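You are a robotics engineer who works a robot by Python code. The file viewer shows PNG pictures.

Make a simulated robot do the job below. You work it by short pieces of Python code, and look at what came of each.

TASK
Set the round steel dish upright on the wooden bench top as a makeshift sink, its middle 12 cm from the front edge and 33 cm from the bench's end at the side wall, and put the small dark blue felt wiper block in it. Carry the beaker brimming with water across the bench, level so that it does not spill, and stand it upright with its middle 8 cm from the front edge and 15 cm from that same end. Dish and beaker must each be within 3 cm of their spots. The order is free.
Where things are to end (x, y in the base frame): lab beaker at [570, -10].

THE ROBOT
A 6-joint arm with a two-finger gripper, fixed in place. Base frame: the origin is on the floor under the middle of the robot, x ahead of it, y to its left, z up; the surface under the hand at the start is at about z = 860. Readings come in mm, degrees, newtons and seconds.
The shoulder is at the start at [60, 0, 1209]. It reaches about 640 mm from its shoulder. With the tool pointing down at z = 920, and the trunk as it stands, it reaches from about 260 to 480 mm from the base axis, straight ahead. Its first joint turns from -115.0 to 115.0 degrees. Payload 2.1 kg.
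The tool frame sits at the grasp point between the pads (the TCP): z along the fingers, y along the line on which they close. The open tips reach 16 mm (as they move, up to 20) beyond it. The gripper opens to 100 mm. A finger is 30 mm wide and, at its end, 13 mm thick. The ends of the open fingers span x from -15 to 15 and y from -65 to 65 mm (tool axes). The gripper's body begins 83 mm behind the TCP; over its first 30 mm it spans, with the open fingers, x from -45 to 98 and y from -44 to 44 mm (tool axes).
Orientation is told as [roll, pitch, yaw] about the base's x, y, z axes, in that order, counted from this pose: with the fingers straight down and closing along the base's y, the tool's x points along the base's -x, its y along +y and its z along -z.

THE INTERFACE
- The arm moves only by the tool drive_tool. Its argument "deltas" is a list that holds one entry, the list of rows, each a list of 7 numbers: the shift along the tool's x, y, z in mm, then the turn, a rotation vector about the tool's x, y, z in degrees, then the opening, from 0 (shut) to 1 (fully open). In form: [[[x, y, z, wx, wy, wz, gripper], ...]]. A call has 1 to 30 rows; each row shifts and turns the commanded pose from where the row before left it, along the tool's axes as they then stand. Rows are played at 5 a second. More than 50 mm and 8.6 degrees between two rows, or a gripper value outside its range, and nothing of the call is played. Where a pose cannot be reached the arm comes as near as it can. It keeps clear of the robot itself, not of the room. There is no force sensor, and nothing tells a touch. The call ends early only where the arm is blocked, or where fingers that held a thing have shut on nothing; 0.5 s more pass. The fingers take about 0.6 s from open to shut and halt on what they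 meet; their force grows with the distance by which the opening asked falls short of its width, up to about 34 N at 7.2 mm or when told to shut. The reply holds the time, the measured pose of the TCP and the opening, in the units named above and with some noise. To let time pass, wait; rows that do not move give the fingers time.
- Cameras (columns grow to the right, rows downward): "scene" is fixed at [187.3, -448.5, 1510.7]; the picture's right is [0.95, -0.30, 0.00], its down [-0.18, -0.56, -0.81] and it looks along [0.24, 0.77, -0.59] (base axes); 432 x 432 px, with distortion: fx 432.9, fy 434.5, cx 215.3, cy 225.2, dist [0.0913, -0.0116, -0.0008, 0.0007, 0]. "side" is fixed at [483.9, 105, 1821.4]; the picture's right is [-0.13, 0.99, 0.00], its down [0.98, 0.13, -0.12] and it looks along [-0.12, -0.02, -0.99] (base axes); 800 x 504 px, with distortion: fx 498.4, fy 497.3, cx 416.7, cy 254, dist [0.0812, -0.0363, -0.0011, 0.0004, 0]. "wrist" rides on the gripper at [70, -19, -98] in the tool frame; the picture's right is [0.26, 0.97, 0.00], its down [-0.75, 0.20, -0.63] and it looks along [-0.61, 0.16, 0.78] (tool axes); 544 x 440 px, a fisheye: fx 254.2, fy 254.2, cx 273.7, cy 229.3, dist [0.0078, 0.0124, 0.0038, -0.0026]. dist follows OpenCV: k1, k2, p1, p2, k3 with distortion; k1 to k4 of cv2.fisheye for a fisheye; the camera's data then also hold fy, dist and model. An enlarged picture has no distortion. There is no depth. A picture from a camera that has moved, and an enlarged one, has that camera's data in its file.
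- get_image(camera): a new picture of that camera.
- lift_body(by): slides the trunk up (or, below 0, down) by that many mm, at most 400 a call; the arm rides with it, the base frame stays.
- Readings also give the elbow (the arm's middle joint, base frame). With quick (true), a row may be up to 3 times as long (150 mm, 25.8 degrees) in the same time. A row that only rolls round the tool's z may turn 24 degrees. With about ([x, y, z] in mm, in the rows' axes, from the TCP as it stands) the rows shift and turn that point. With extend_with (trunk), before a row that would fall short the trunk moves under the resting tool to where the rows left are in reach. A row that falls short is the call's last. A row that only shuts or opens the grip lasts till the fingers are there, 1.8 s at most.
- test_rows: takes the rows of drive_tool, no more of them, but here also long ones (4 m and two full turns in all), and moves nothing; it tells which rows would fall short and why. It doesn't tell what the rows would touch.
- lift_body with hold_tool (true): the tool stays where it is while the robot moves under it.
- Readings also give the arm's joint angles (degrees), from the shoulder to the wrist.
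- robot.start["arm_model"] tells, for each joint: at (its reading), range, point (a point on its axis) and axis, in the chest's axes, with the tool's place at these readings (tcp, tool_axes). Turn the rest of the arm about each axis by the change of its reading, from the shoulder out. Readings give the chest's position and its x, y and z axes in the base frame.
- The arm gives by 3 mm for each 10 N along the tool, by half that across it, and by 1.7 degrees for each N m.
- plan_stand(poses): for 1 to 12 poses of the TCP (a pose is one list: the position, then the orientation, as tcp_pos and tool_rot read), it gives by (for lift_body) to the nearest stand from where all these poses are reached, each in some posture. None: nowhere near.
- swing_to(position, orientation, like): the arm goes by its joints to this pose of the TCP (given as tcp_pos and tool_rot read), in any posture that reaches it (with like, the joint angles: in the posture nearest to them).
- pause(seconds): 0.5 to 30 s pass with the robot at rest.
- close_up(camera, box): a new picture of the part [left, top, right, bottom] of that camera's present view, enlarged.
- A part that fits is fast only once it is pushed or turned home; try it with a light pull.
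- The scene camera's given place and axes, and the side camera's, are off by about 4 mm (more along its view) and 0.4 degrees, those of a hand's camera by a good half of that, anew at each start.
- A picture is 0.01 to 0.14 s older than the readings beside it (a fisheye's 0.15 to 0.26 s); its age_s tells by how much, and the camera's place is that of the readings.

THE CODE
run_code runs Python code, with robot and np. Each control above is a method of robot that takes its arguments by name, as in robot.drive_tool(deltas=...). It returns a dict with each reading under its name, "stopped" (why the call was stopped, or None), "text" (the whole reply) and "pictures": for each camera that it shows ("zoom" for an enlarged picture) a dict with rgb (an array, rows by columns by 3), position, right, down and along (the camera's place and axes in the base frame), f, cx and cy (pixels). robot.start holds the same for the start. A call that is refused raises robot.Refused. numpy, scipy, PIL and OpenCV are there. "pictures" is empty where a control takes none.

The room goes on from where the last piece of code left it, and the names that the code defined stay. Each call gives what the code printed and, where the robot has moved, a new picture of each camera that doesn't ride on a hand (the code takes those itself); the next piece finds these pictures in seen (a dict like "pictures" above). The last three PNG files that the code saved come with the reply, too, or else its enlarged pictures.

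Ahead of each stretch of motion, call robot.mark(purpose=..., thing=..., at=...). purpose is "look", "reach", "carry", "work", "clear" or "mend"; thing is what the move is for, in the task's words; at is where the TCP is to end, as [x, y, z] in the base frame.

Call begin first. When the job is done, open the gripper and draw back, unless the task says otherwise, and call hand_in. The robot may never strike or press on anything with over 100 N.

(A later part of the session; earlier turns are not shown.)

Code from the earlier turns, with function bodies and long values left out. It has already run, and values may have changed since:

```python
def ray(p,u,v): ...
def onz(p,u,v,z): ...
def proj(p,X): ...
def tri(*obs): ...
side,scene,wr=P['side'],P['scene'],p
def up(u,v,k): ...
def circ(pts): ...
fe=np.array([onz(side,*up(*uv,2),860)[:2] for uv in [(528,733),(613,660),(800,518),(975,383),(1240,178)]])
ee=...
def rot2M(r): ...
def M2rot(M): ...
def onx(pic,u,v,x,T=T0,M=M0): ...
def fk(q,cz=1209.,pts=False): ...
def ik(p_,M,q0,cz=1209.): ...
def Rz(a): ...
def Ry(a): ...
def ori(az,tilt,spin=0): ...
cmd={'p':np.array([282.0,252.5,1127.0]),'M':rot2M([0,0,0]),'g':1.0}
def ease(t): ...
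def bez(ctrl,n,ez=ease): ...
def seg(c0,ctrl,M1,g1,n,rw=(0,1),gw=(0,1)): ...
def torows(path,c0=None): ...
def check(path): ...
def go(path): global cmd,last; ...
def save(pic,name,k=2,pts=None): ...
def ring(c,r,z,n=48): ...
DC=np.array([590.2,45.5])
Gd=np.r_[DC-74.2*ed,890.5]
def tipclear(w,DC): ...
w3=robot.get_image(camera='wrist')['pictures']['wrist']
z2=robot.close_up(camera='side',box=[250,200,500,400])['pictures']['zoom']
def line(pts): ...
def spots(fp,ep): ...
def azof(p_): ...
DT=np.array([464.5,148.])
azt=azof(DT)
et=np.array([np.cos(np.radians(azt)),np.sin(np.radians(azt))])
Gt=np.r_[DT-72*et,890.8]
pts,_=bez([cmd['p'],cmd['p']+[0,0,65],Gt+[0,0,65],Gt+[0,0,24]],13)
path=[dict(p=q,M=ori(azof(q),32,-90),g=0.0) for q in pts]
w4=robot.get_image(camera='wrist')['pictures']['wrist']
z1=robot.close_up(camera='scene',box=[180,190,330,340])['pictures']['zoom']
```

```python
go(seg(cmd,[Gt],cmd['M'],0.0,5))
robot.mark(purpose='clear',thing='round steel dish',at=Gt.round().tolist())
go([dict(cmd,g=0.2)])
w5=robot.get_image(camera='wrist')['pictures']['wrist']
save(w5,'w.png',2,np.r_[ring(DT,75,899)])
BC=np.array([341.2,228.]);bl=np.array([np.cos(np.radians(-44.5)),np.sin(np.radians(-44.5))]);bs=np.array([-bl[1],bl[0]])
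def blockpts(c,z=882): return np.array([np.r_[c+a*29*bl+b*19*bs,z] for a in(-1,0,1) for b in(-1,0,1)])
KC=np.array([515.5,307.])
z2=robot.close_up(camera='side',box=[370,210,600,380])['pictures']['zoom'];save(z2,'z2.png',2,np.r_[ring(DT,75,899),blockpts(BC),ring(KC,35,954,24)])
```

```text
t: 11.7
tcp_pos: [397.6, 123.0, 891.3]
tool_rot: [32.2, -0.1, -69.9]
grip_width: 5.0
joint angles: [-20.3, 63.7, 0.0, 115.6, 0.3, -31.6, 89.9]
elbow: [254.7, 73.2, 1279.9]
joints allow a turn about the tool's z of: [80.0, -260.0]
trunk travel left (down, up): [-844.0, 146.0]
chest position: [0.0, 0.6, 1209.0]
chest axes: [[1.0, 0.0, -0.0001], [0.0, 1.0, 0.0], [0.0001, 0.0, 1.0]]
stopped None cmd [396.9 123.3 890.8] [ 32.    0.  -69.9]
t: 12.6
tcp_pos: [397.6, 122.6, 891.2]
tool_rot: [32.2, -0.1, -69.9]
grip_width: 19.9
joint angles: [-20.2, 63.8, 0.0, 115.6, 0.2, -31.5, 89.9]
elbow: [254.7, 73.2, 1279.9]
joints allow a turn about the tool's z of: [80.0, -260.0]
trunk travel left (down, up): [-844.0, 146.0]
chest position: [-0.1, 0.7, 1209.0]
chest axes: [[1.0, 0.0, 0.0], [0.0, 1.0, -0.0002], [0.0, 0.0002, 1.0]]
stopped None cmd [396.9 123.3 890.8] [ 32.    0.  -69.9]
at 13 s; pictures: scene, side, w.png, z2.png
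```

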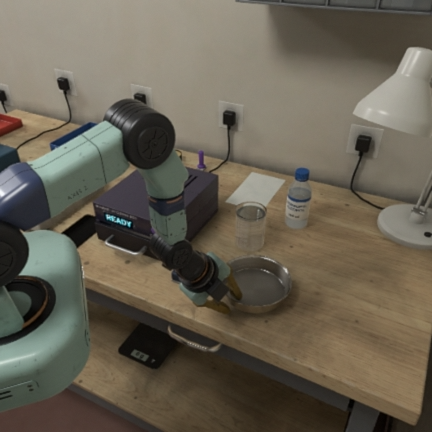

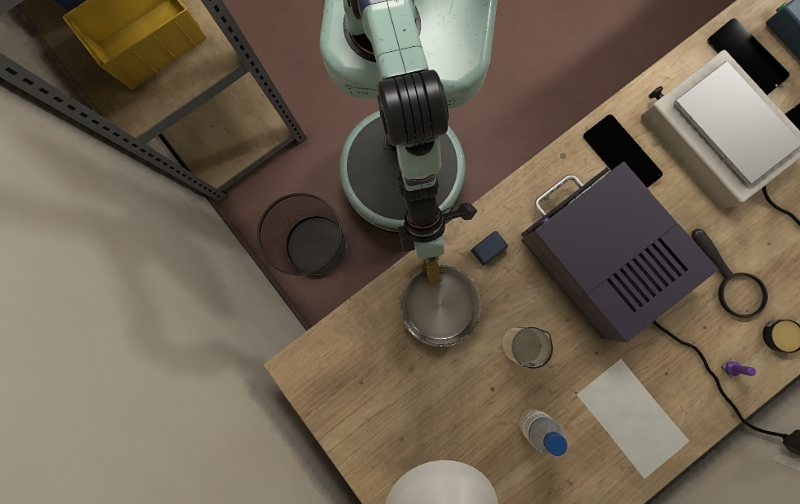

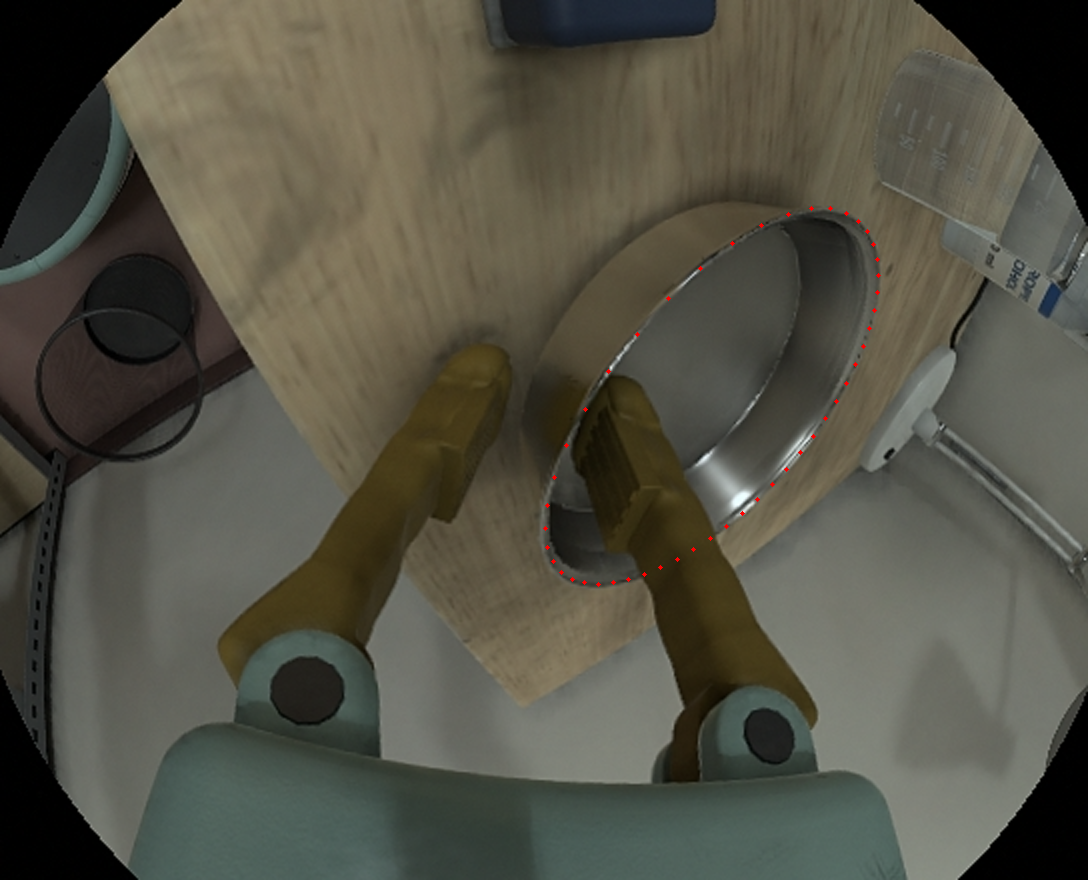

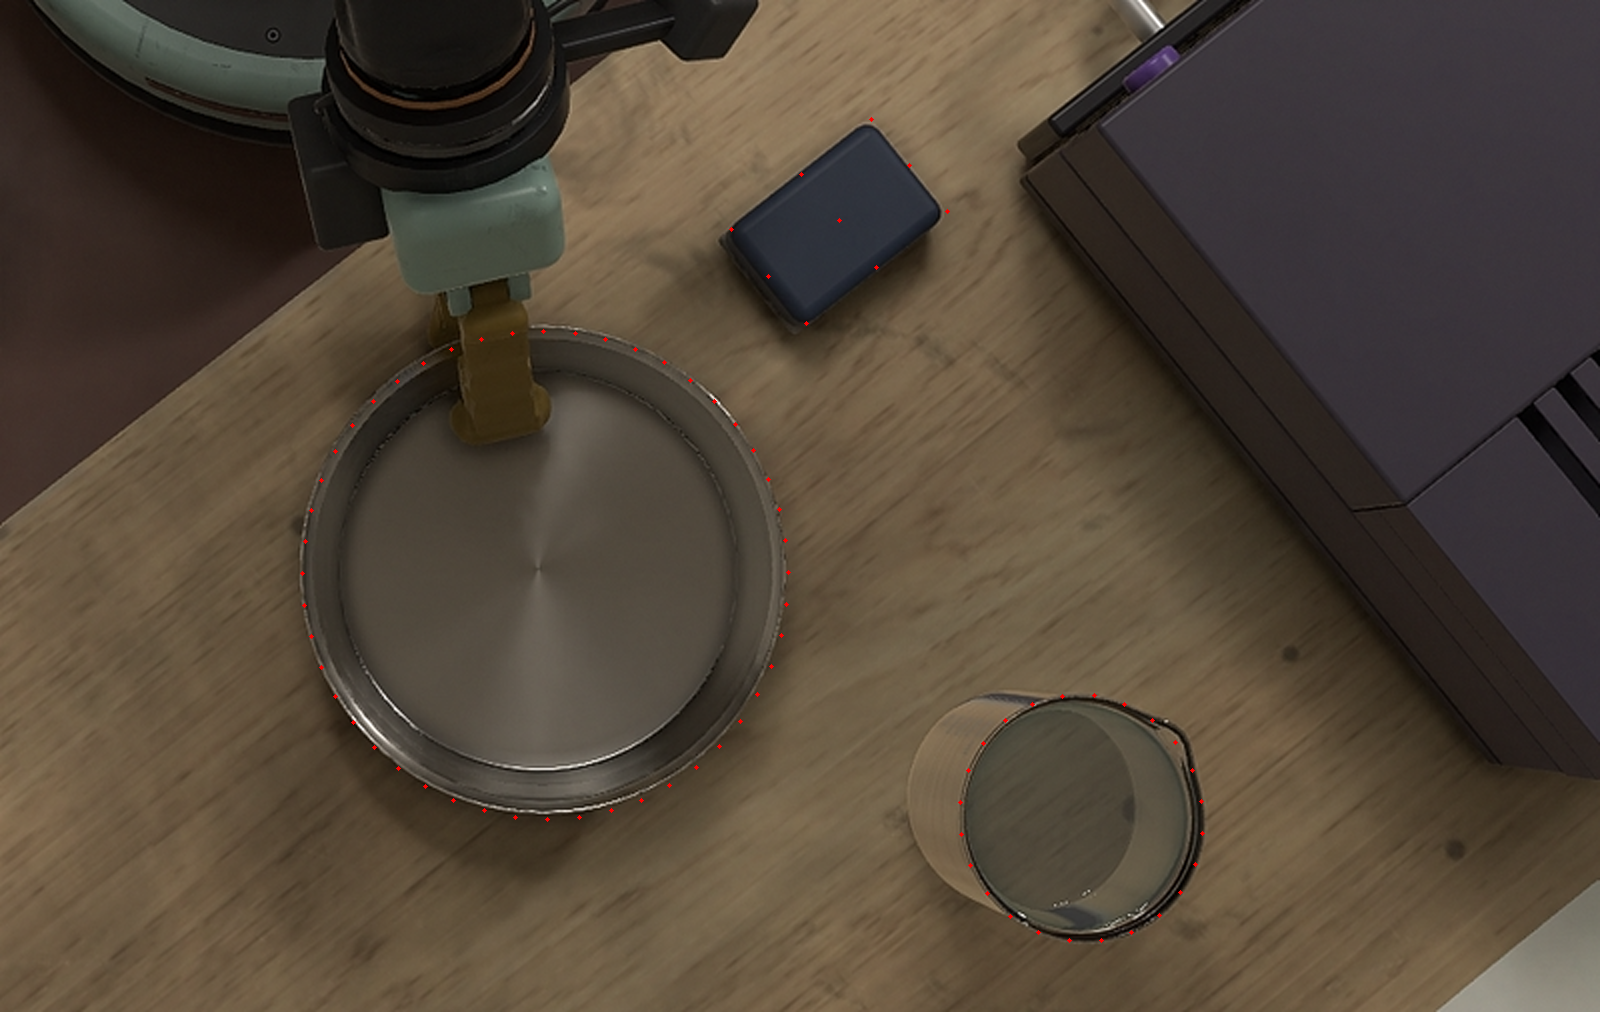

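```python
DN=np.array([463.5,147.5]);BC=np.array([341.5,227.3])
Mb=ori(-44.5,10,0);Gb=np.r_[BC-2*bl,885.5]
Pb=Gb+[0,0,42]
out=np.r_[-np.sin(np.radians(24))*et,np.cos(np.radians(24))]
path=seg(cmd,[cmd['p']+55*out,cmd['p']+95*out,Pb+[-3,-3,55],Pb],Mb,0.62,13,rw=(.2,.95),gw=(.25,.6))
cc=np.array([70,-19,-98.]);ca=np.array([-.61,.16,.78]);cr=np.array([.26,.97,0]);cd=np.array([-.75,.2,-.63])
CAM=np.array([cc+a*ca+b*cr+c*cd for a in(3,-28) for b in(-14,14) for c in(-14,14)])
BODY=np.array([[x,y,z] for x in(-25,25) for y in(-45,45) for z in(-70,-115)]+[[x,y,z] for x in(-58,40) for y in(-30,30) for z in(-105,-150)])
def boxd(X):
    u=(X[:,0]+X[:,1])/2**.5;v=(X[:,1]-X[:,0])/2**.5
    d=np.stack([np.maximum(np.maximum(417-u,u-668),0),np.maximum(np.maximum(-22-v,v-185),0),np.maximum(X[:,2]-969,0)],1)
    return np.linalg.norm(d,axis=1).min()
full=path+seg(path[-1],[Gb],Mb,.62,5)
q=np.array(last['joint angles'])
for w in full:
    q,e=ik(w['p'],w['M'],q)
    print(w['p'].round(),round(w['g'],2),[float(x) for x in tipclear(w,DN)],'cam',boxd(w['p']+CAM@w['M'].T).round(),'body',boxd(w['p']+BODY@w['M'].T).round(),q.round(),round(e,1))
check(full)
```

```text
[396. 123. 893.] 0.2 [5.8, 866.4, 13.5, 884.4] cam 87.0 body 139.0 [-20.  63.   0. 116.   0. -31.  90.] 0.0
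[393. 122. 901.] 0.2 [6.6, 873.9, 12.7, 891.9] cam 90.0 body 141.0 [-20.  61.   0. 118.   0. -31.  90.] 0.0
[387. 121. 913.] 0.2 [7.8, 886.0, 12.5, 903.9] cam 96.0 body 145.0 [-20.  58.   0. 122.   0. -31.  90.] 0.0
[380. 121. 929.] 0.27 [17.7, 900.1, 23.8, 920.9] cam 103.0 body 148.0 [-21.  53.   0. 125.   2. -28.  88.] 0.0
[371. 128. 946.] 0.36 [34.7, 915.3, 40.0, 938.7] cam 105.0 body 147.0 [-24.  47.   0. 126.   6. -21.  84.] 0.0
[362. 143. 959.] 0.45 [50.2, 927.4, 52.4, 951.3] cam 100.0 body 134.0 [-28.  43.   0. 124.  24. -12.  67.] 0.0
[354. 164. 965.] 0.55 [61.9, 933.4, 58.5, 955.7] cam 92.0 body 115.0 [-34.  42.   0. 118.  99.  -7.  -7.] 0.0
[348. 186. 964.] 0.62 [70.0, 934.5, 58.8, 952.7] cam 83.0 body 94.0 [-38.  45.   0. 109. 146. -15. -55.] 0.0
[343. 205. 959.] 0.62 [73.6, 931.8, 58.2, 943.4] cam 72.0 body 75.0 [-42.  49.   0.  99. 158. -25. -67.] 0.0
[341. 219. 949.] 0.62 [74.2, 924.7, 58.0, 930.8] cam 60.0 body 57.0 [-44.  55.   0.  90. 162. -33. -73.] 0.0
[340. 226. 938.] 0.62 [72.5, 915.8, 57.0, 917.9] cam 48.0 body 41.0 [-45.  60.   0.  82. 164. -38. -77.] 0.0
[340. 228. 930.] 0.62 [70.5, 908.9, 55.6, 909.0] cam 40.0 body 33.0 [-45.  62.   0.  78. 164. -40. -78.] 1.4
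[340. 229. 928.] 0.62 [69.8, 906.1, 54.9, 906.1] cam 38.0 body 30.0 [-45.  63.   0.  78. 164. -40. -78.] 1.3
[340. 229. 923.] 0.62 [69.0, 902.1, 53.9, 902.1] cam 35.0 body 27.0 [-45.  64.   0.  77. 164. -40. -78.] 0.9
[340. 229. 913.] 0.62 [67.9, 891.6, 52.6, 891.6] cam 28.0 body 21.0 [-45.  66.   0.  76. 164. -39. -78.] 0.0
[340. 229. 900.] 0.62 [68.7, 878.7, 53.5, 878.7] cam 24.0 body 20.0 [-45.  69.   0.  74. 164. -38. -77.] 0.0
[340. 229. 890.] 0.62 [70.9, 868.2, 56.3, 868.2] cam 22.0 body 17.0 [-45.  71.   0.  73. 163. -37. -77.] 0.0
[340. 229. 886.] 0.62 [72.1, 864.1, 57.5, 864.1] cam 20.0 body 13.0 [-45.  72.   0.  72. 163. -37. -77.] 0.0
rows 18 max step 23.1 max turn 6.4
would fall short: row 7, 8, 9 (row 7: the arm can't take that pose from this posture; short by 7.0 mm and 2.0 degrees; another posture of the arm reaches the last pose; with extend_with the robot looks for a place from which the rows are in reach)
at 13 s; pictures: scene, side
```

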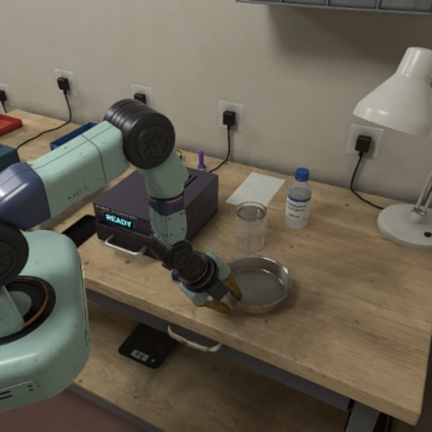

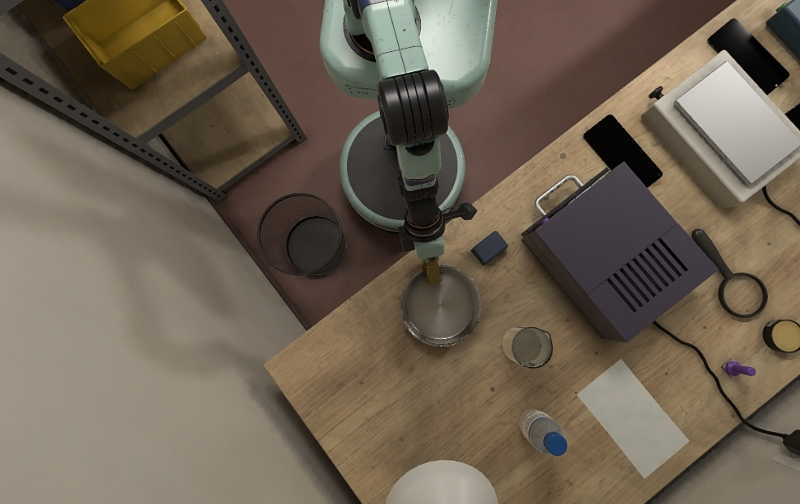

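```python
Gb=np.r_[BC-1*bl,885.0];Pb=Gb+[0,0,42];Mb=ori(-44.5,6,0)
n=13
pts,_=bez([cmd['p'],cmd['p']+55*out,cmd['p']+95*out,Pb+[-3,-3,55],Pb],n)
path=[]
for i,pp in enumerate(pts):
    t=(i+1)/n;a=ease((t-.2)/.7)
    M=ori(azof(pp),32*(1-a),-90+a*(-44.5-azof(Pb)+90))@Ry(-6*ease((t-.6)/.4))
    path.append(dict(p=pp,M=M,g=float(.2+.42*np.clip((t-.25)/.35,0,1))))
print(M2rot(path[-1]['M']),M2rot(Mb))
full=path+seg(path[-1],[Gb],Mb,.62,5)
q=np.array(last['joint angles'])
for w in full:
    q,e=ik(w['p'],w['M'],q)
    print(w['p'].round(),round(w['g'],2),[float(x) for x in tipclear(w,DN)],'cam',boxd(w['p']+CAM@w['M'].T).round(),'body',boxd(w['p']+BODY@w['M'].T).round(),q.round(),round(e,1))
check(full)
```

```text
[  0.   -6.  -44.5] [ 3.18055468e-15 -6.00000000e+00 -4.45000000e+01]
[396. 123. 893.] 0.2 [5.8, 866.4, 13.5, 884.4] cam 87.0 body 139.0 [-20.  63.   0. 116.   0. -31.  90.] 0.0
[393. 122. 901.] 0.2 [6.6, 873.9, 12.7, 891.9] cam 90.0 body 141.0 [-20.  61.   0. 118.   0. -31.  90.] 0.0
[388. 121. 913.] 0.2 [7.8, 885.9, 12.4, 903.9] cam 96.0 body 145.0 [-20.  58.   0. 122.   0. -31.  90.] 0.0
[380. 121. 929.] 0.27 [17.7, 900.1, 23.7, 920.7] cam 104.0 body 149.0 [-21.  52.   0. 125.   0. -27.  90.] 0.0
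[371. 128. 946.] 0.36 [34.9, 915.7, 39.7, 938.3] cam 107.0 body 150.0 [-22.  47.   0. 125.   0. -19.  89.] 0.0
[362. 143. 959.] 0.45 [50.7, 928.3, 51.8, 950.7] cam 106.0 body 139.0 [-25.  43.   0. 122.   0.  -7.  88.] 0.0
[354. 164. 964.] 0.55 [62.4, 935.0, 56.2, 954.8] cam 101.0 body 121.0 [-29.  42.   0. 115.  -0.   5.  87.] 0.0
[348. 185. 964.] 0.62 [70.4, 936.6, 56.1, 951.5] cam 94.0 body 102.0 [-33.  45.   0. 106.  -0.  17.  86.] 0.0
[344. 204. 958.] 0.62 [73.6, 933.8, 56.4, 942.3] cam 83.0 body 82.0 [-36.  50.   0.  96.  -2.  28.  87.] 0.0
[341. 218. 948.] 0.62 [73.9, 926.4, 57.2, 929.9] cam 69.0 body 63.0 [-39.  56.   0.  86.  -4.  35.  89.] 0.0
[341. 226. 938.] 0.62 [72.1, 916.7, 56.6, 917.4] cam 55.0 body 47.0 [-41.  60.   0.  80.  -6.  40.  91.] 0.0
[341. 228. 930.] 0.62 [70.1, 909.0, 55.2, 909.0] cam 46.0 body 38.0 [-42.  62.   0.  78.  -9.  40.  93.] 0.0
[341. 228. 927.] 0.62 [69.4, 906.1, 54.4, 906.1] cam 43.0 body 35.0 [-43.  63.   0.  77.  -9.  40.  94.] 0.0
[341. 228. 923.] 0.62 [68.7, 902.1, 53.5, 902.1] cam 39.0 body 33.0 [-43.  64.   0.  77.  -9.  39.  95.] 0.0
[341. 228. 912.] 0.62 [67.8, 891.6, 52.4, 891.6] cam 32.0 body 27.0 [-43.  66.   0.  76. -10.  38.  95.] 0.0
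[341. 228. 900.] 0.62 [68.7, 878.6, 53.6, 878.6] cam 25.0 body 25.0 [-43.  69.   0.  74. -10.  37.  95.] 0.0
[341. 228. 889.] 0.62 [71.1, 868.1, 56.5, 868.1] cam 23.0 body 21.0 [-43.  71.   0.  73. -10.  37.  95.] 0.0
[341. 228. 885.] 0.62 [72.3, 864.1, 57.8, 864.1] cam 22.0 body 18.0 [-43.  72.   0.  72. -10.  36.  95.] 0.0
rows 18 max step 23.0 max turn 7.2
every row is in reach
at 13 s; pictures: scene, side
```

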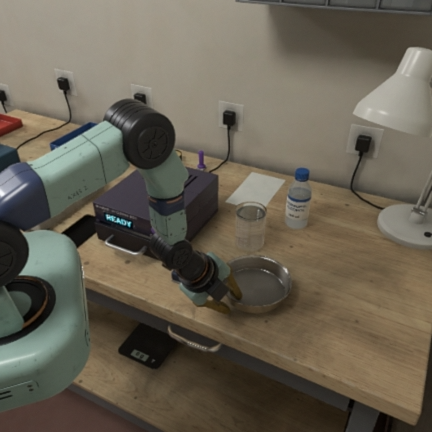

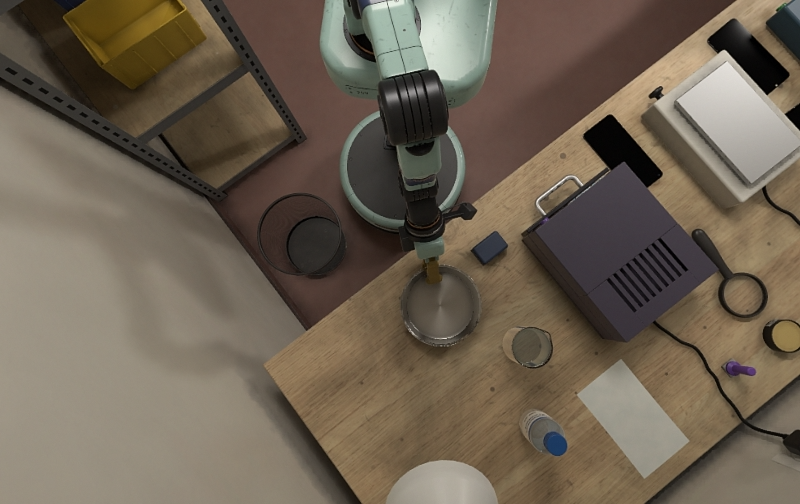

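```python
robot.mark(purpose='reach',thing='dark blue felt wiper block',at=Gb.round().tolist())
go(path)
w6=robot.get_image(camera='wrist')['pictures']['wrist']
save(w6,'w.png',2,np.r_[blockpts(BC),ring(DN,75,899)])
z1=robot.close_up(camera='scene',box=[110,150,290,330])['pictures']['zoom'];save(z1,'z.png',2,np.r_[blockpts(BC),[last['tcp_pos']]])
```

```text
t: 15.5
tcp_pos: [340.6, 227.2, 927.4]
tool_rot: [0.0, -5.8, -44.3]
grip_width: 61.8
joint angles: [-42.5, 62.8, 0.0, 77.4, -9.0, 40.0, 93.7]
elbow: [212.9, 138.6, 1281.3]
joints allow a turn about the tool's z of: [70.0, -260.0]
trunk travel left (down, up): [-844.0, 146.0]
chest position: [0.1, 0.9, 1209.0]
chest axes: [[1.0, 0.0, -0.0001], [0.0, 1.0, -0.0003], [0.0001, 0.0003, 1.0]]
stopped None cmd [340.8 228.  927. ] [  0.   -6.  -44.5]
at 16 s; pictures: scene, side, w.png, z.png
```

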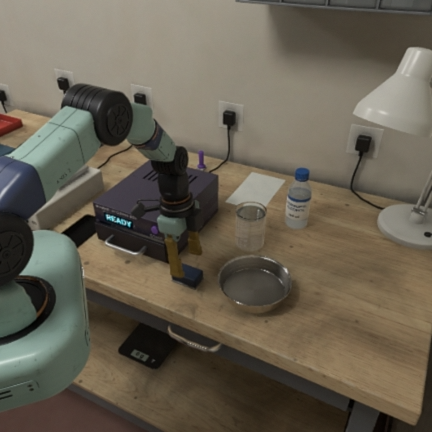

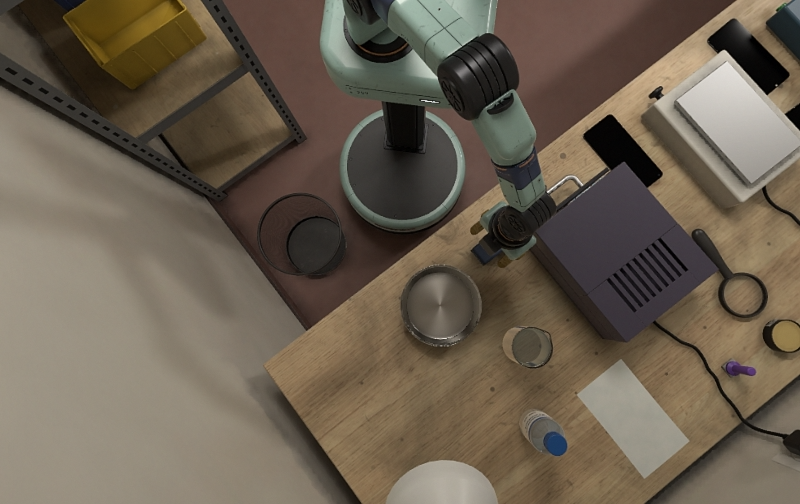

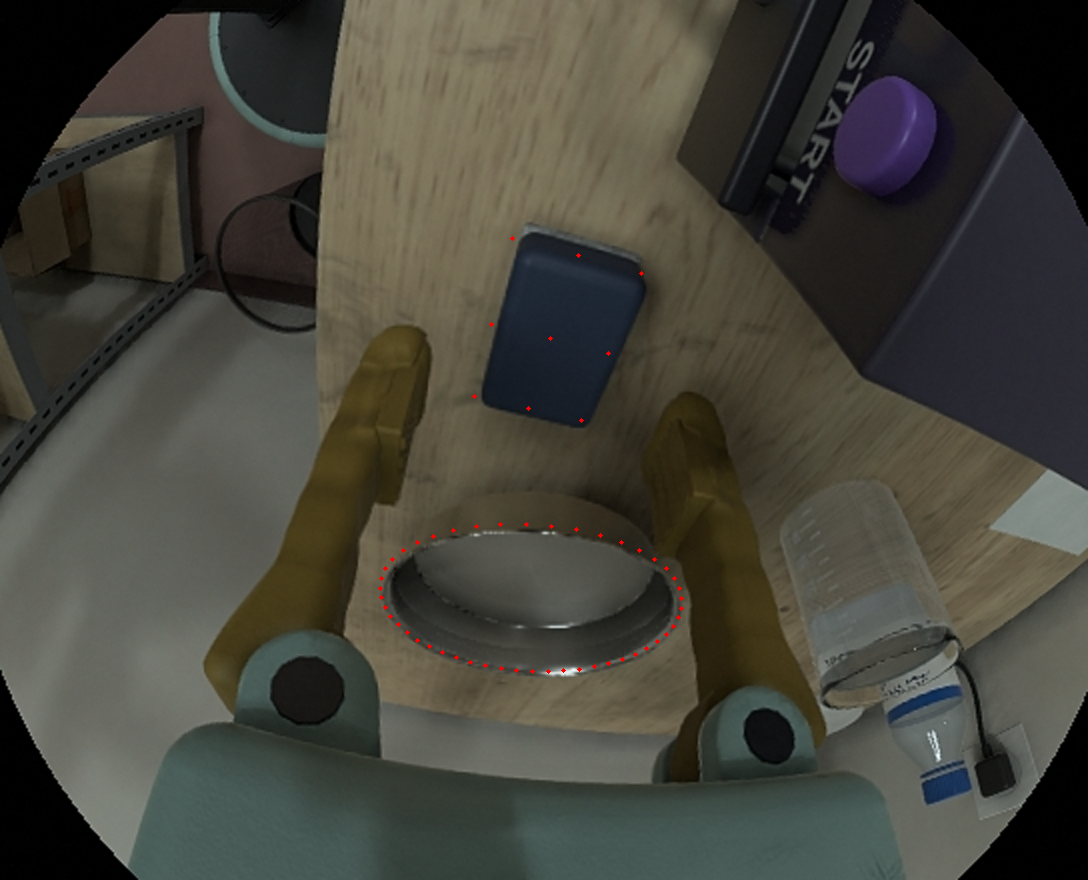

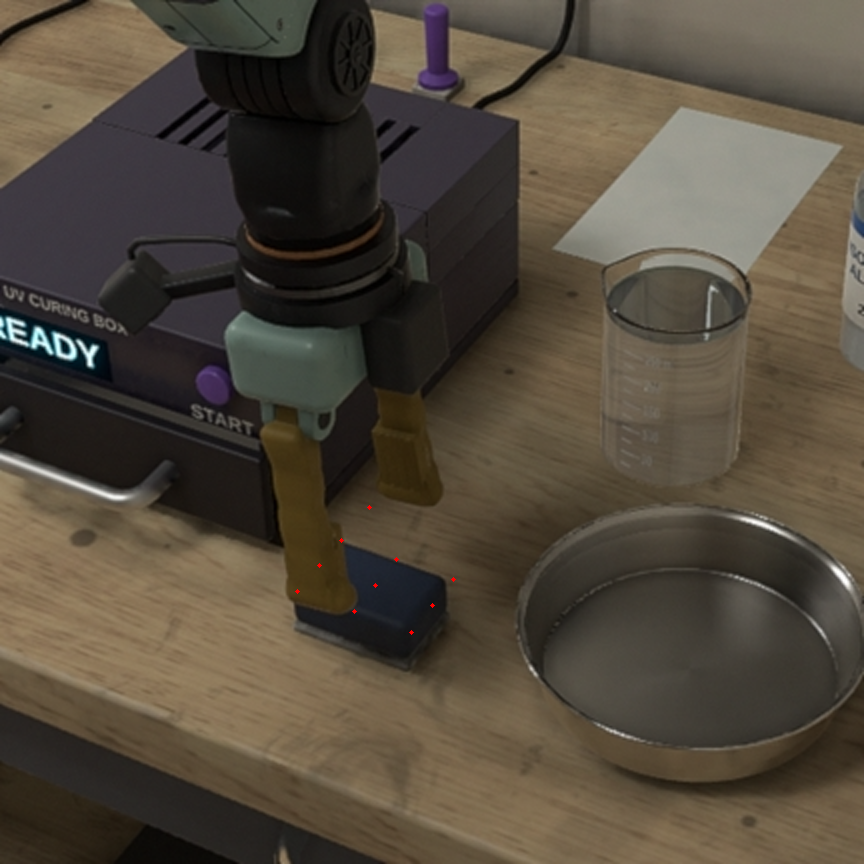

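```python
Gb=Gb+[0.8,0.5,0]
go(seg(cmd,[Gb],Mb,.62,5)+[dict(p=Gb,M=Mb,g=0.28)])
w7=robot.get_image(camera='wrist')['pictures']['wrist']
save(w7,'w.png',2,np.r_[blockpts(BC),ring(DN,75,899),ring(KC,35,954,24),ring(KC,35,862,24)])
Rb=np.r_[DN-9*et,894.0];Mr=ori(azt,6,0)
path=seg(cmd,[cmd['p']+[0,0,95],Rb+[-15,0,90],Rb+[0,0,50],Rb],Mr,0.28,17,rw=(.1,.9))
q=np.array(last['joint angles'])
for w in path:
    q,e=ik(w['p'],w['M'],q)
    print(w['p'].round(),[float(x) for x in tipclear(dict(w,g=.37),DN)],'r',np.linalg.norm(w['p'][:2]-DN).round(),'cam',boxd(w['p']+CAM@w['M'].T).round(),'body',boxd(w['p']+BODY@w['M'].T).round(),q.round(),round(e,1))
check(path)
```

```text
t: 17.6
tcp_pos: [341.8, 227.9, 886.0]
tool_rot: [0.0, -6.0, -44.3]
grip_width: 40.3
joint angles: [-42.7, 71.8, 0.0, 71.7, -10.0, 36.6, 95.1]
elbow: [220.8, 147.1, 1250.7]
joints allow a turn about the tool's z of: [70.0, -260.0]
trunk travel left (down, up): [-844.0, 146.0]
chest position: [-0.1, 0.8, 1209.0]
chest axes: [[1.0, 0.0, 0.0], [0.0, 1.0, -0.0002], [0.0, 0.0002, 1.0]]
stopped None cmd [341.6 228.5 885. ] [  0.   -6.  -44.5]
[342. 228. 887.] [66.3, 866.1, 56.6, 866.1] r 146.0 cam 22.0 body 19.0 [-43.  72.   0.  72. -10.  37.  95.] 0.0
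[342. 228. 893.] [64.3, 871.9, 54.5, 871.9] r 146.0 cam 23.0 body 25.0 [-43.  70.   0.  73. -10.  37.  95.] 0.0
[343. 227. 902.] [60.4, 881.2, 51.6, 881.2] r 145.0 cam 27.0 body 26.0 [-42.  68.   0.  74. -10.  37.  93.] 0.0
[346. 225. 914.] [54.9, 893.4, 48.6, 893.4] r 141.0 cam 37.0 body 30.0 [-42.  65.   0.  76. -10.  38.  90.] 0.0
[351. 220. 928.] [48.3, 907.1, 46.0, 907.1] r 134.0 cam 51.0 body 41.0 [-41.  63.   0.  78.  -9.  39.  84.] 0.0
[360. 213. 941.] [42.1, 920.5, 44.0, 920.5] r 122.0 cam 66.0 body 56.0 [-39.  60.   0.  79.  -9.  39.  75.] 0.0
[373. 202. 952.] [39.0, 931.5, 42.9, 931.5] r 106.0 cam 81.0 body 72.0 [-36.  58.   0.  79.  -8.  40.  65.] 0.0
[388. 190. 960.] [41.2, 938.7, 43.0, 938.7] r 87.0 cam 100.0 body 89.0 [-33.  58.   0.  77.  -7.  41.  54.] 0.0
[405. 178. 962.] [42.4, 941.2, 42.9, 941.2] r 66.0 cam 119.0 body 105.0 [-29.  59.   0.  75.  -6.  42.  42.] 0.0
[421. 165. 959.] [45.3, 938.3, 40.3, 938.3] r 46.0 cam 139.0 body 119.0 [-26.  61.   0.  70.  -4.  43.  30.] 0.0
[436. 155. 951.] [46.4, 929.9, 38.7, 929.9] r 29.0 cam 157.0 body 131.0 [-23.  65.   0.  65.  -3.  45.  20.] 0.0
[446. 149. 938.] [42.9, 916.9, 37.4, 916.9] r 17.0 cam 170.0 body 138.0 [-22.  69.   0.  59.  -2.  46.  12.] 0.0
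[452. 146. 924.] [38.5, 902.7, 36.6, 902.7] r 12.0 cam 178.0 body 141.0 [-21.  73.   0.  55.  -1.  46.   6.] 0.0
[454. 145. 911.] [34.9, 890.3, 34.5, 890.3] r 10.0 cam 181.0 body 143.0 [-20.  77.   0.  51.  -0.  46.   2.] 0.0
[455. 144. 902.] [32.1, 880.9, 32.0, 880.9] r 9.0 cam 182.0 body 143.0 [-20.  79.   0.  49.  -0.  46.   0.] 0.0
[455. 144. 896.] [30.3, 875.1, 30.3, 875.1] r 9.0 cam 181.0 body 143.0 [-20.  81.   0.  47.  -0.  46.   0.] 0.0
[455. 144. 894.] [29.7, 873.1, 29.7, 873.1] r 9.0 cam 181.0 body 143.0 [-20.  81.   0.  47.  -0.  46.   0.] 0.0
rows 17 max step 21.1 max turn 7.4
every row is in reach
at 18 s; pictures: scene, side, w.png
```

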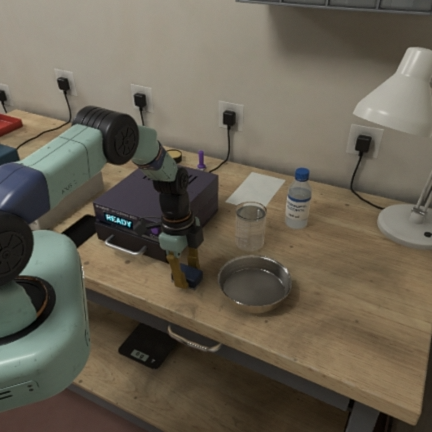

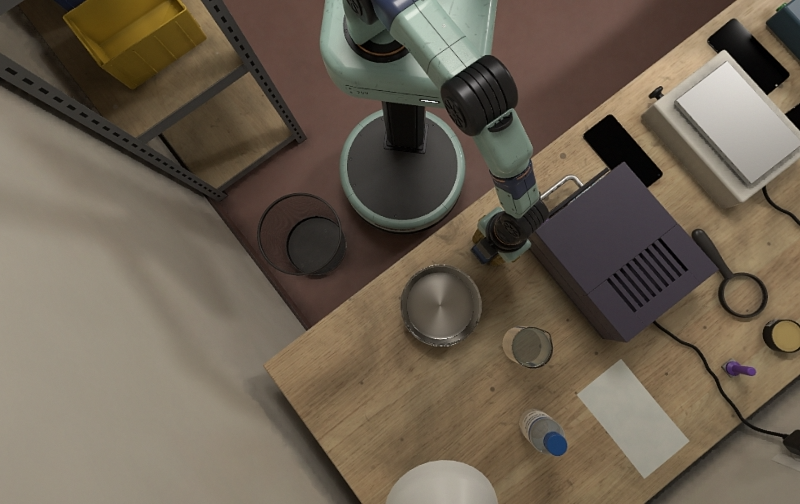

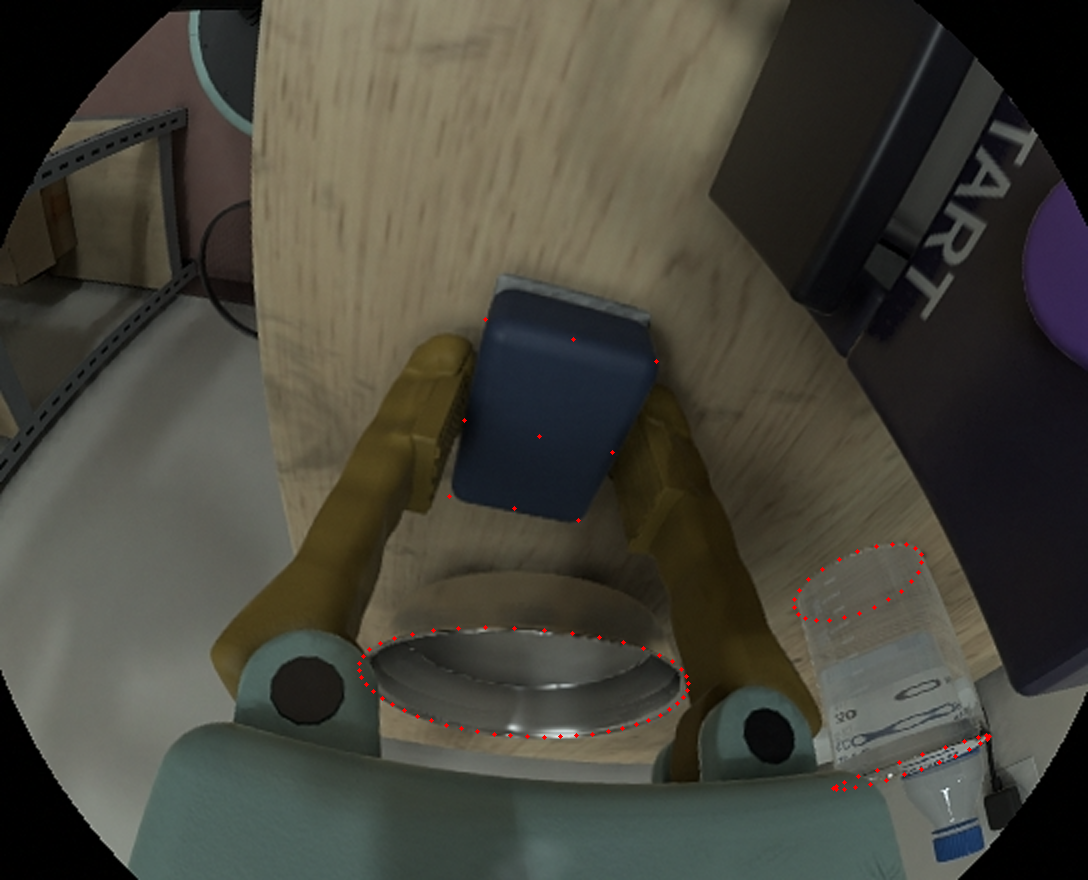

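```python
r_=robot.get_image(camera='wrist');print(r_['text'])
save(r_['pictures']['wrist'],'w.png',2)
```

```text
taken
at 18 s; pictures: w.png
```

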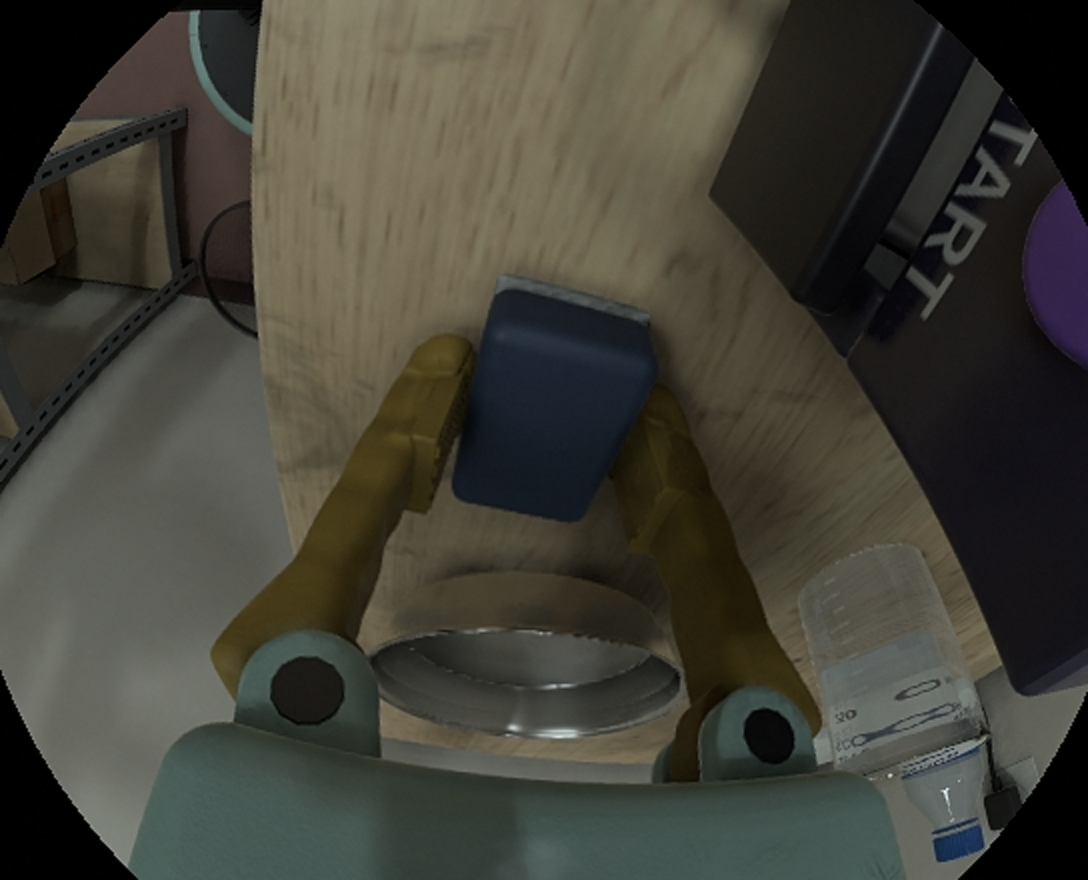

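```python
robot.mark(purpose='carry',thing='dark blue felt wiper block',at=Rb.round().tolist())
go(path)
if last['stopped'] is None and last['grip_width']>35:
    robot.mark(purpose='clear',thing='dark blue felt wiper block',at=Rb.round().tolist())
    go([dict(cmd,g=0.58)])
w8=robot.get_image(camera='wrist')['pictures']['wrist']
save(w8,'w.png',2,np.r_[ring(DN,75,899),ring(KC,35,954,24),ring(KC,35,862,24)])
z2=robot.close_up(camera='side',box=[370,210,600,380])['pictures']['zoom'];save(z2,'z2.png',2,np.r_[ring(DN,75,899),ring(KC,35,954,24)])
```

```text
t: 21.3
tcp_pos: [456.0, 144.7, 899.5]
tool_rot: [0.0, -6.2, 20.1]
grip_width: 40.3
joint angles: [-20.0, 80.2, 0.0, 47.4, -0.1, 46.3, -0.1]
elbow: [266.0, 77.0, 1218.5]
joints allow a turn about the tool's z of: [170.0, -170.0]
trunk travel left (down, up): [-844.0, 146.0]
chest position: [-1.6, -1.2, 1209.9]
chest axes: [[1.0, -0.0001, 0.0013], [0.0001, 1.0, 0.0005], [-0.0013, -0.0005, 1.0]]
stopped None cmd [455.  144.4 894. ] [-0.  -6.  20.1]
t: 22.0
tcp_pos: [455.8, 145.5, 894.4]
tool_rot: [-0.1, -6.1, 20.2]
grip_width: 58.6
joint angles: [-20.0, 80.7, 0.0, 47.5, 0.0, 45.7, -0.2]
elbow: [266.7, 74.4, 1211.9]
joints allow a turn about the tool's z of: [170.0, -170.0]
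trunk travel left (down, up): [-844.0, 146.0]
chest position: [0.1, 1.1, 1209.0]
chest axes: [[1.0, 0.0, 0.0001], [0.0, 1.0, -0.0001], [-0.0001, 0.0001, 1.0]]
stopped None cmd [455.  144.4 894. ] [-0.  -6.  20.1]
at 22 s; pictures: scene, side, w.png, z2.png
```

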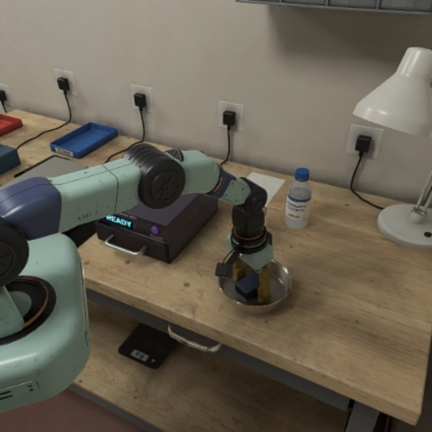

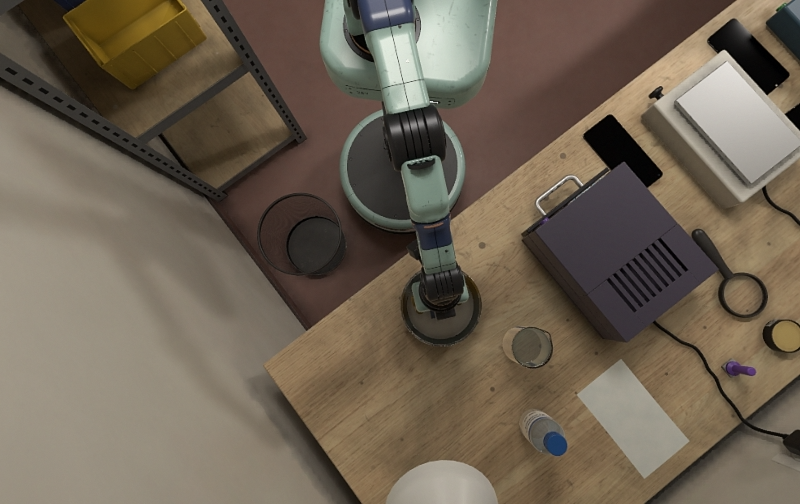

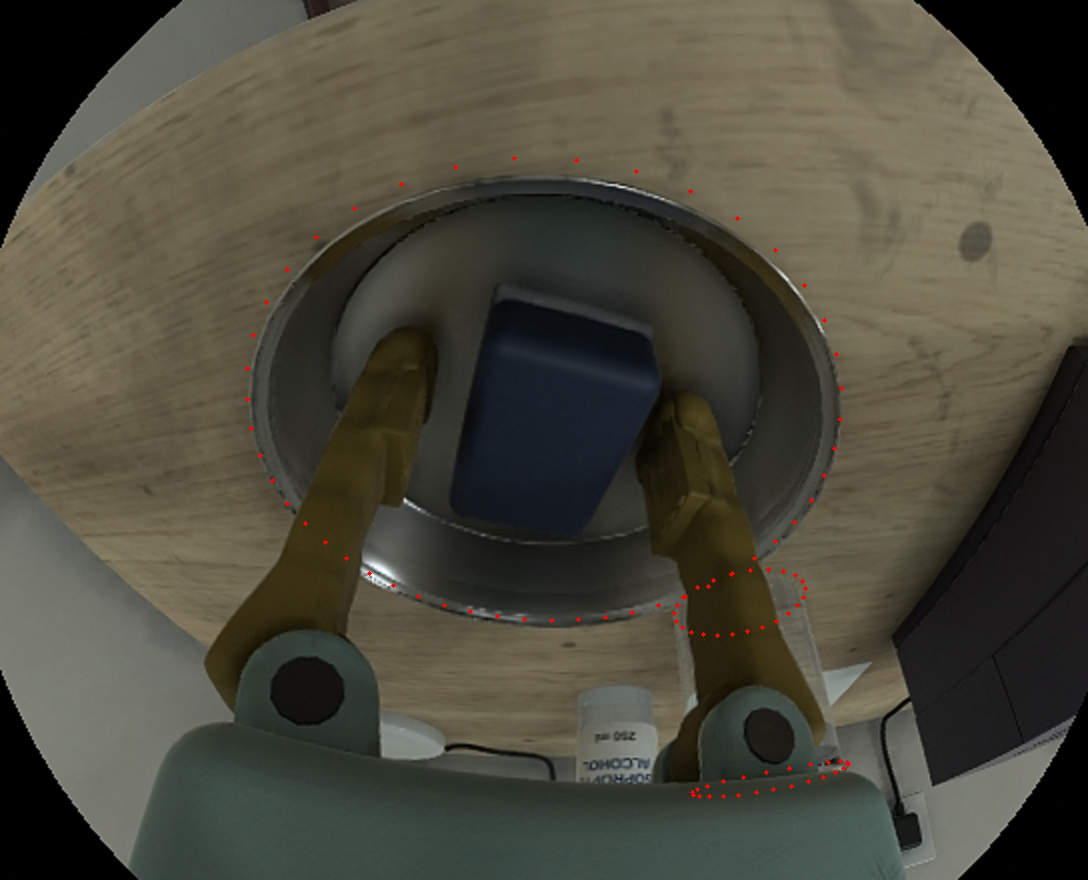

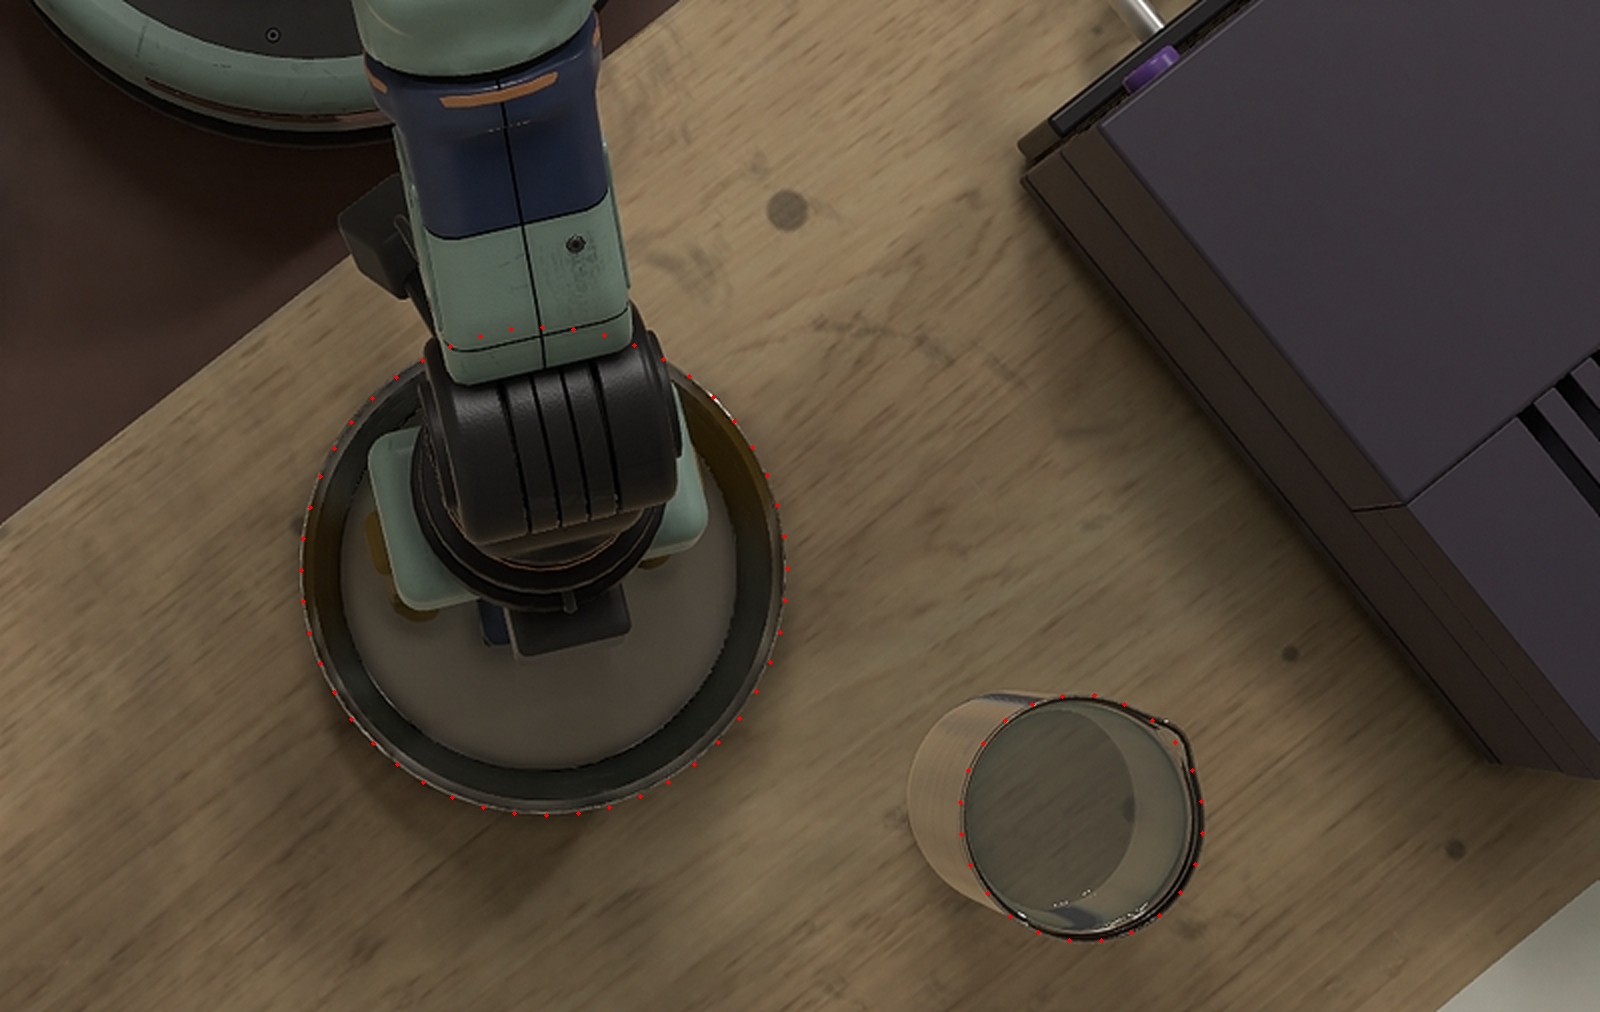

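```python
g_=np.linspace(0,1,5)
CAMD=np.array([cc+(3-31*a)*ca+(28*b-14)*cr+(28*c-14)*cd for a in g_ for b in g_ for c in g_])
ang=np.linspace(0,2*np.pi,24,endpoint=False)
HAND=np.array([[x,y,z] for x in(-22,0,22) for y in(-45,-20,0,20,45) for z in(-70,-90,-115)]+[[37*np.cos(a),37*np.sin(a),z] for a in ang for z in(-115,-135,-155,-190,-220,-250)]+[[x,y,z] for x in(-48,) for y in(-18,18) for z in(-100,-140)])
def fing(g): return np.array([[x,sg*(yi+d),z] for sg in(-1,1) for x in(-15,0,15) for z,yi in [(20,g*50+2),(8,g*50),(-8,g*41+4),(-24,g*28.5+11.5),(-50,g*14+20)] for d in(0,7,14)])
def dishd(X):
    r=np.linalg.norm(X[:,:2]-DN,axis=1);return np.hypot(np.maximum(r-75.5,0),np.maximum(X[:,2]-900,0)).min()
def beakd(X,K=None,z=955):
    K=KC if K is None else K
    r=np.linalg.norm(X[:,:2]-K,axis=1);return np.hypot(np.maximum(r-35.5,0),np.maximum(X[:,2]-z,0)).min()
for th in(55,60,65,70):
  for az in(34,28,24,20):
    M=ori(az,th);G=np.r_[KC,925.];o=[]
    for back in(0,35,70):
        pp=G-back*M[:,2];C_=pp+CAMD@M.T;H=pp+np.r_[HAND,fing(1)]@M.T
        o.append((int(dishd(np.r_[C_,H])),int(boxd(np.r_[C_,H])),int(C_[:,2].min())))
    q,e=ik(G,M,[-35,85,0,55,30,-20,-30]);print(th,az,o,q.round(),round(e,1))
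```

```text
55 34 [(9, 61, 905), (30, 56, 925), (44, 51, 945)] [-34.  87.   0.  54.   0. -16.  -0.] 0.0
55 28 [(12, 51, 905), (34, 49, 925), (43, 46, 945)] [-37.  88.   0.  53.  26. -17. -20.] 0.0
55 24 [(18, 45, 905), (38, 42, 925), (42, 41, 945)] [-39.  89.   0.  51.  43. -18. -33.] 0.0
55 20 [(25, 39, 905), (36, 36, 925), (42, 35, 945)] [-41.  90.   0.  47.  59. -20. -45.] 0.0
60 34 [(0, 60, 892), (16, 55, 910), (37, 50, 927)] [-34.  89.   0.  56.   0. -25.  -0.] 0.0
60 28 [(3, 50, 892), (22, 42, 910), (38, 42, 927)] [-37.  89.   0.  55.  19. -25. -13.] 0.0
60 24 [(13, 43, 892), (28, 35, 910), (38, 34, 927)] [-39.  90.   0.  53.  32. -26. -21.] 0.0
60 20 [(22, 37, 892), (35, 27, 910), (38, 27, 927)] [-41.  92.   0.  50.  45. -26. -31.] 0.0
65 34 [(0, 59, 880), (1, 53, 894), (22, 49, 909)] [-34.  92.   0.  56.   0. -33.  -0.] 0.0
65 28 [(3, 46, 880), (11, 39, 894), (31, 33, 909)] [-37.  92.   0.  55.  16. -33.  -9.] 0.0
65 24 [(12, 36, 880), (20, 31, 894), (33, 24, 909)] [-40.  93.   0.  53.  27. -33. -16.] 0.0
65 20 [(21, 27, 880), (30, 23, 894), (33, 17, 909)] [-42.  94.   0.  49.  38. -33. -24.] 0.0
70 34 [(0, 57, 867), (0, 52, 879), (9, 46, 891)] [-34.  95.   0.  54.   0. -40.  -0.] 0.0
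70 28 [(2, 39, 867), (8, 38, 879), (22, 29, 891)] [-38.  96.   0.  53.  14. -39.  -8.] 0.0
70 24 [(12, 29, 867), (18, 29, 879), (29, 18, 891)] [-40.  97.   0.  50.  24. -39. -14.] 0.0
70 20 [(20, 18, 867), (28, 18, 879), (29, 7, 891)] [-42.  98.   0.  47.  35. -39. -20.] 0.0
at 22 s; pictures: none, as the robot has not moved
```

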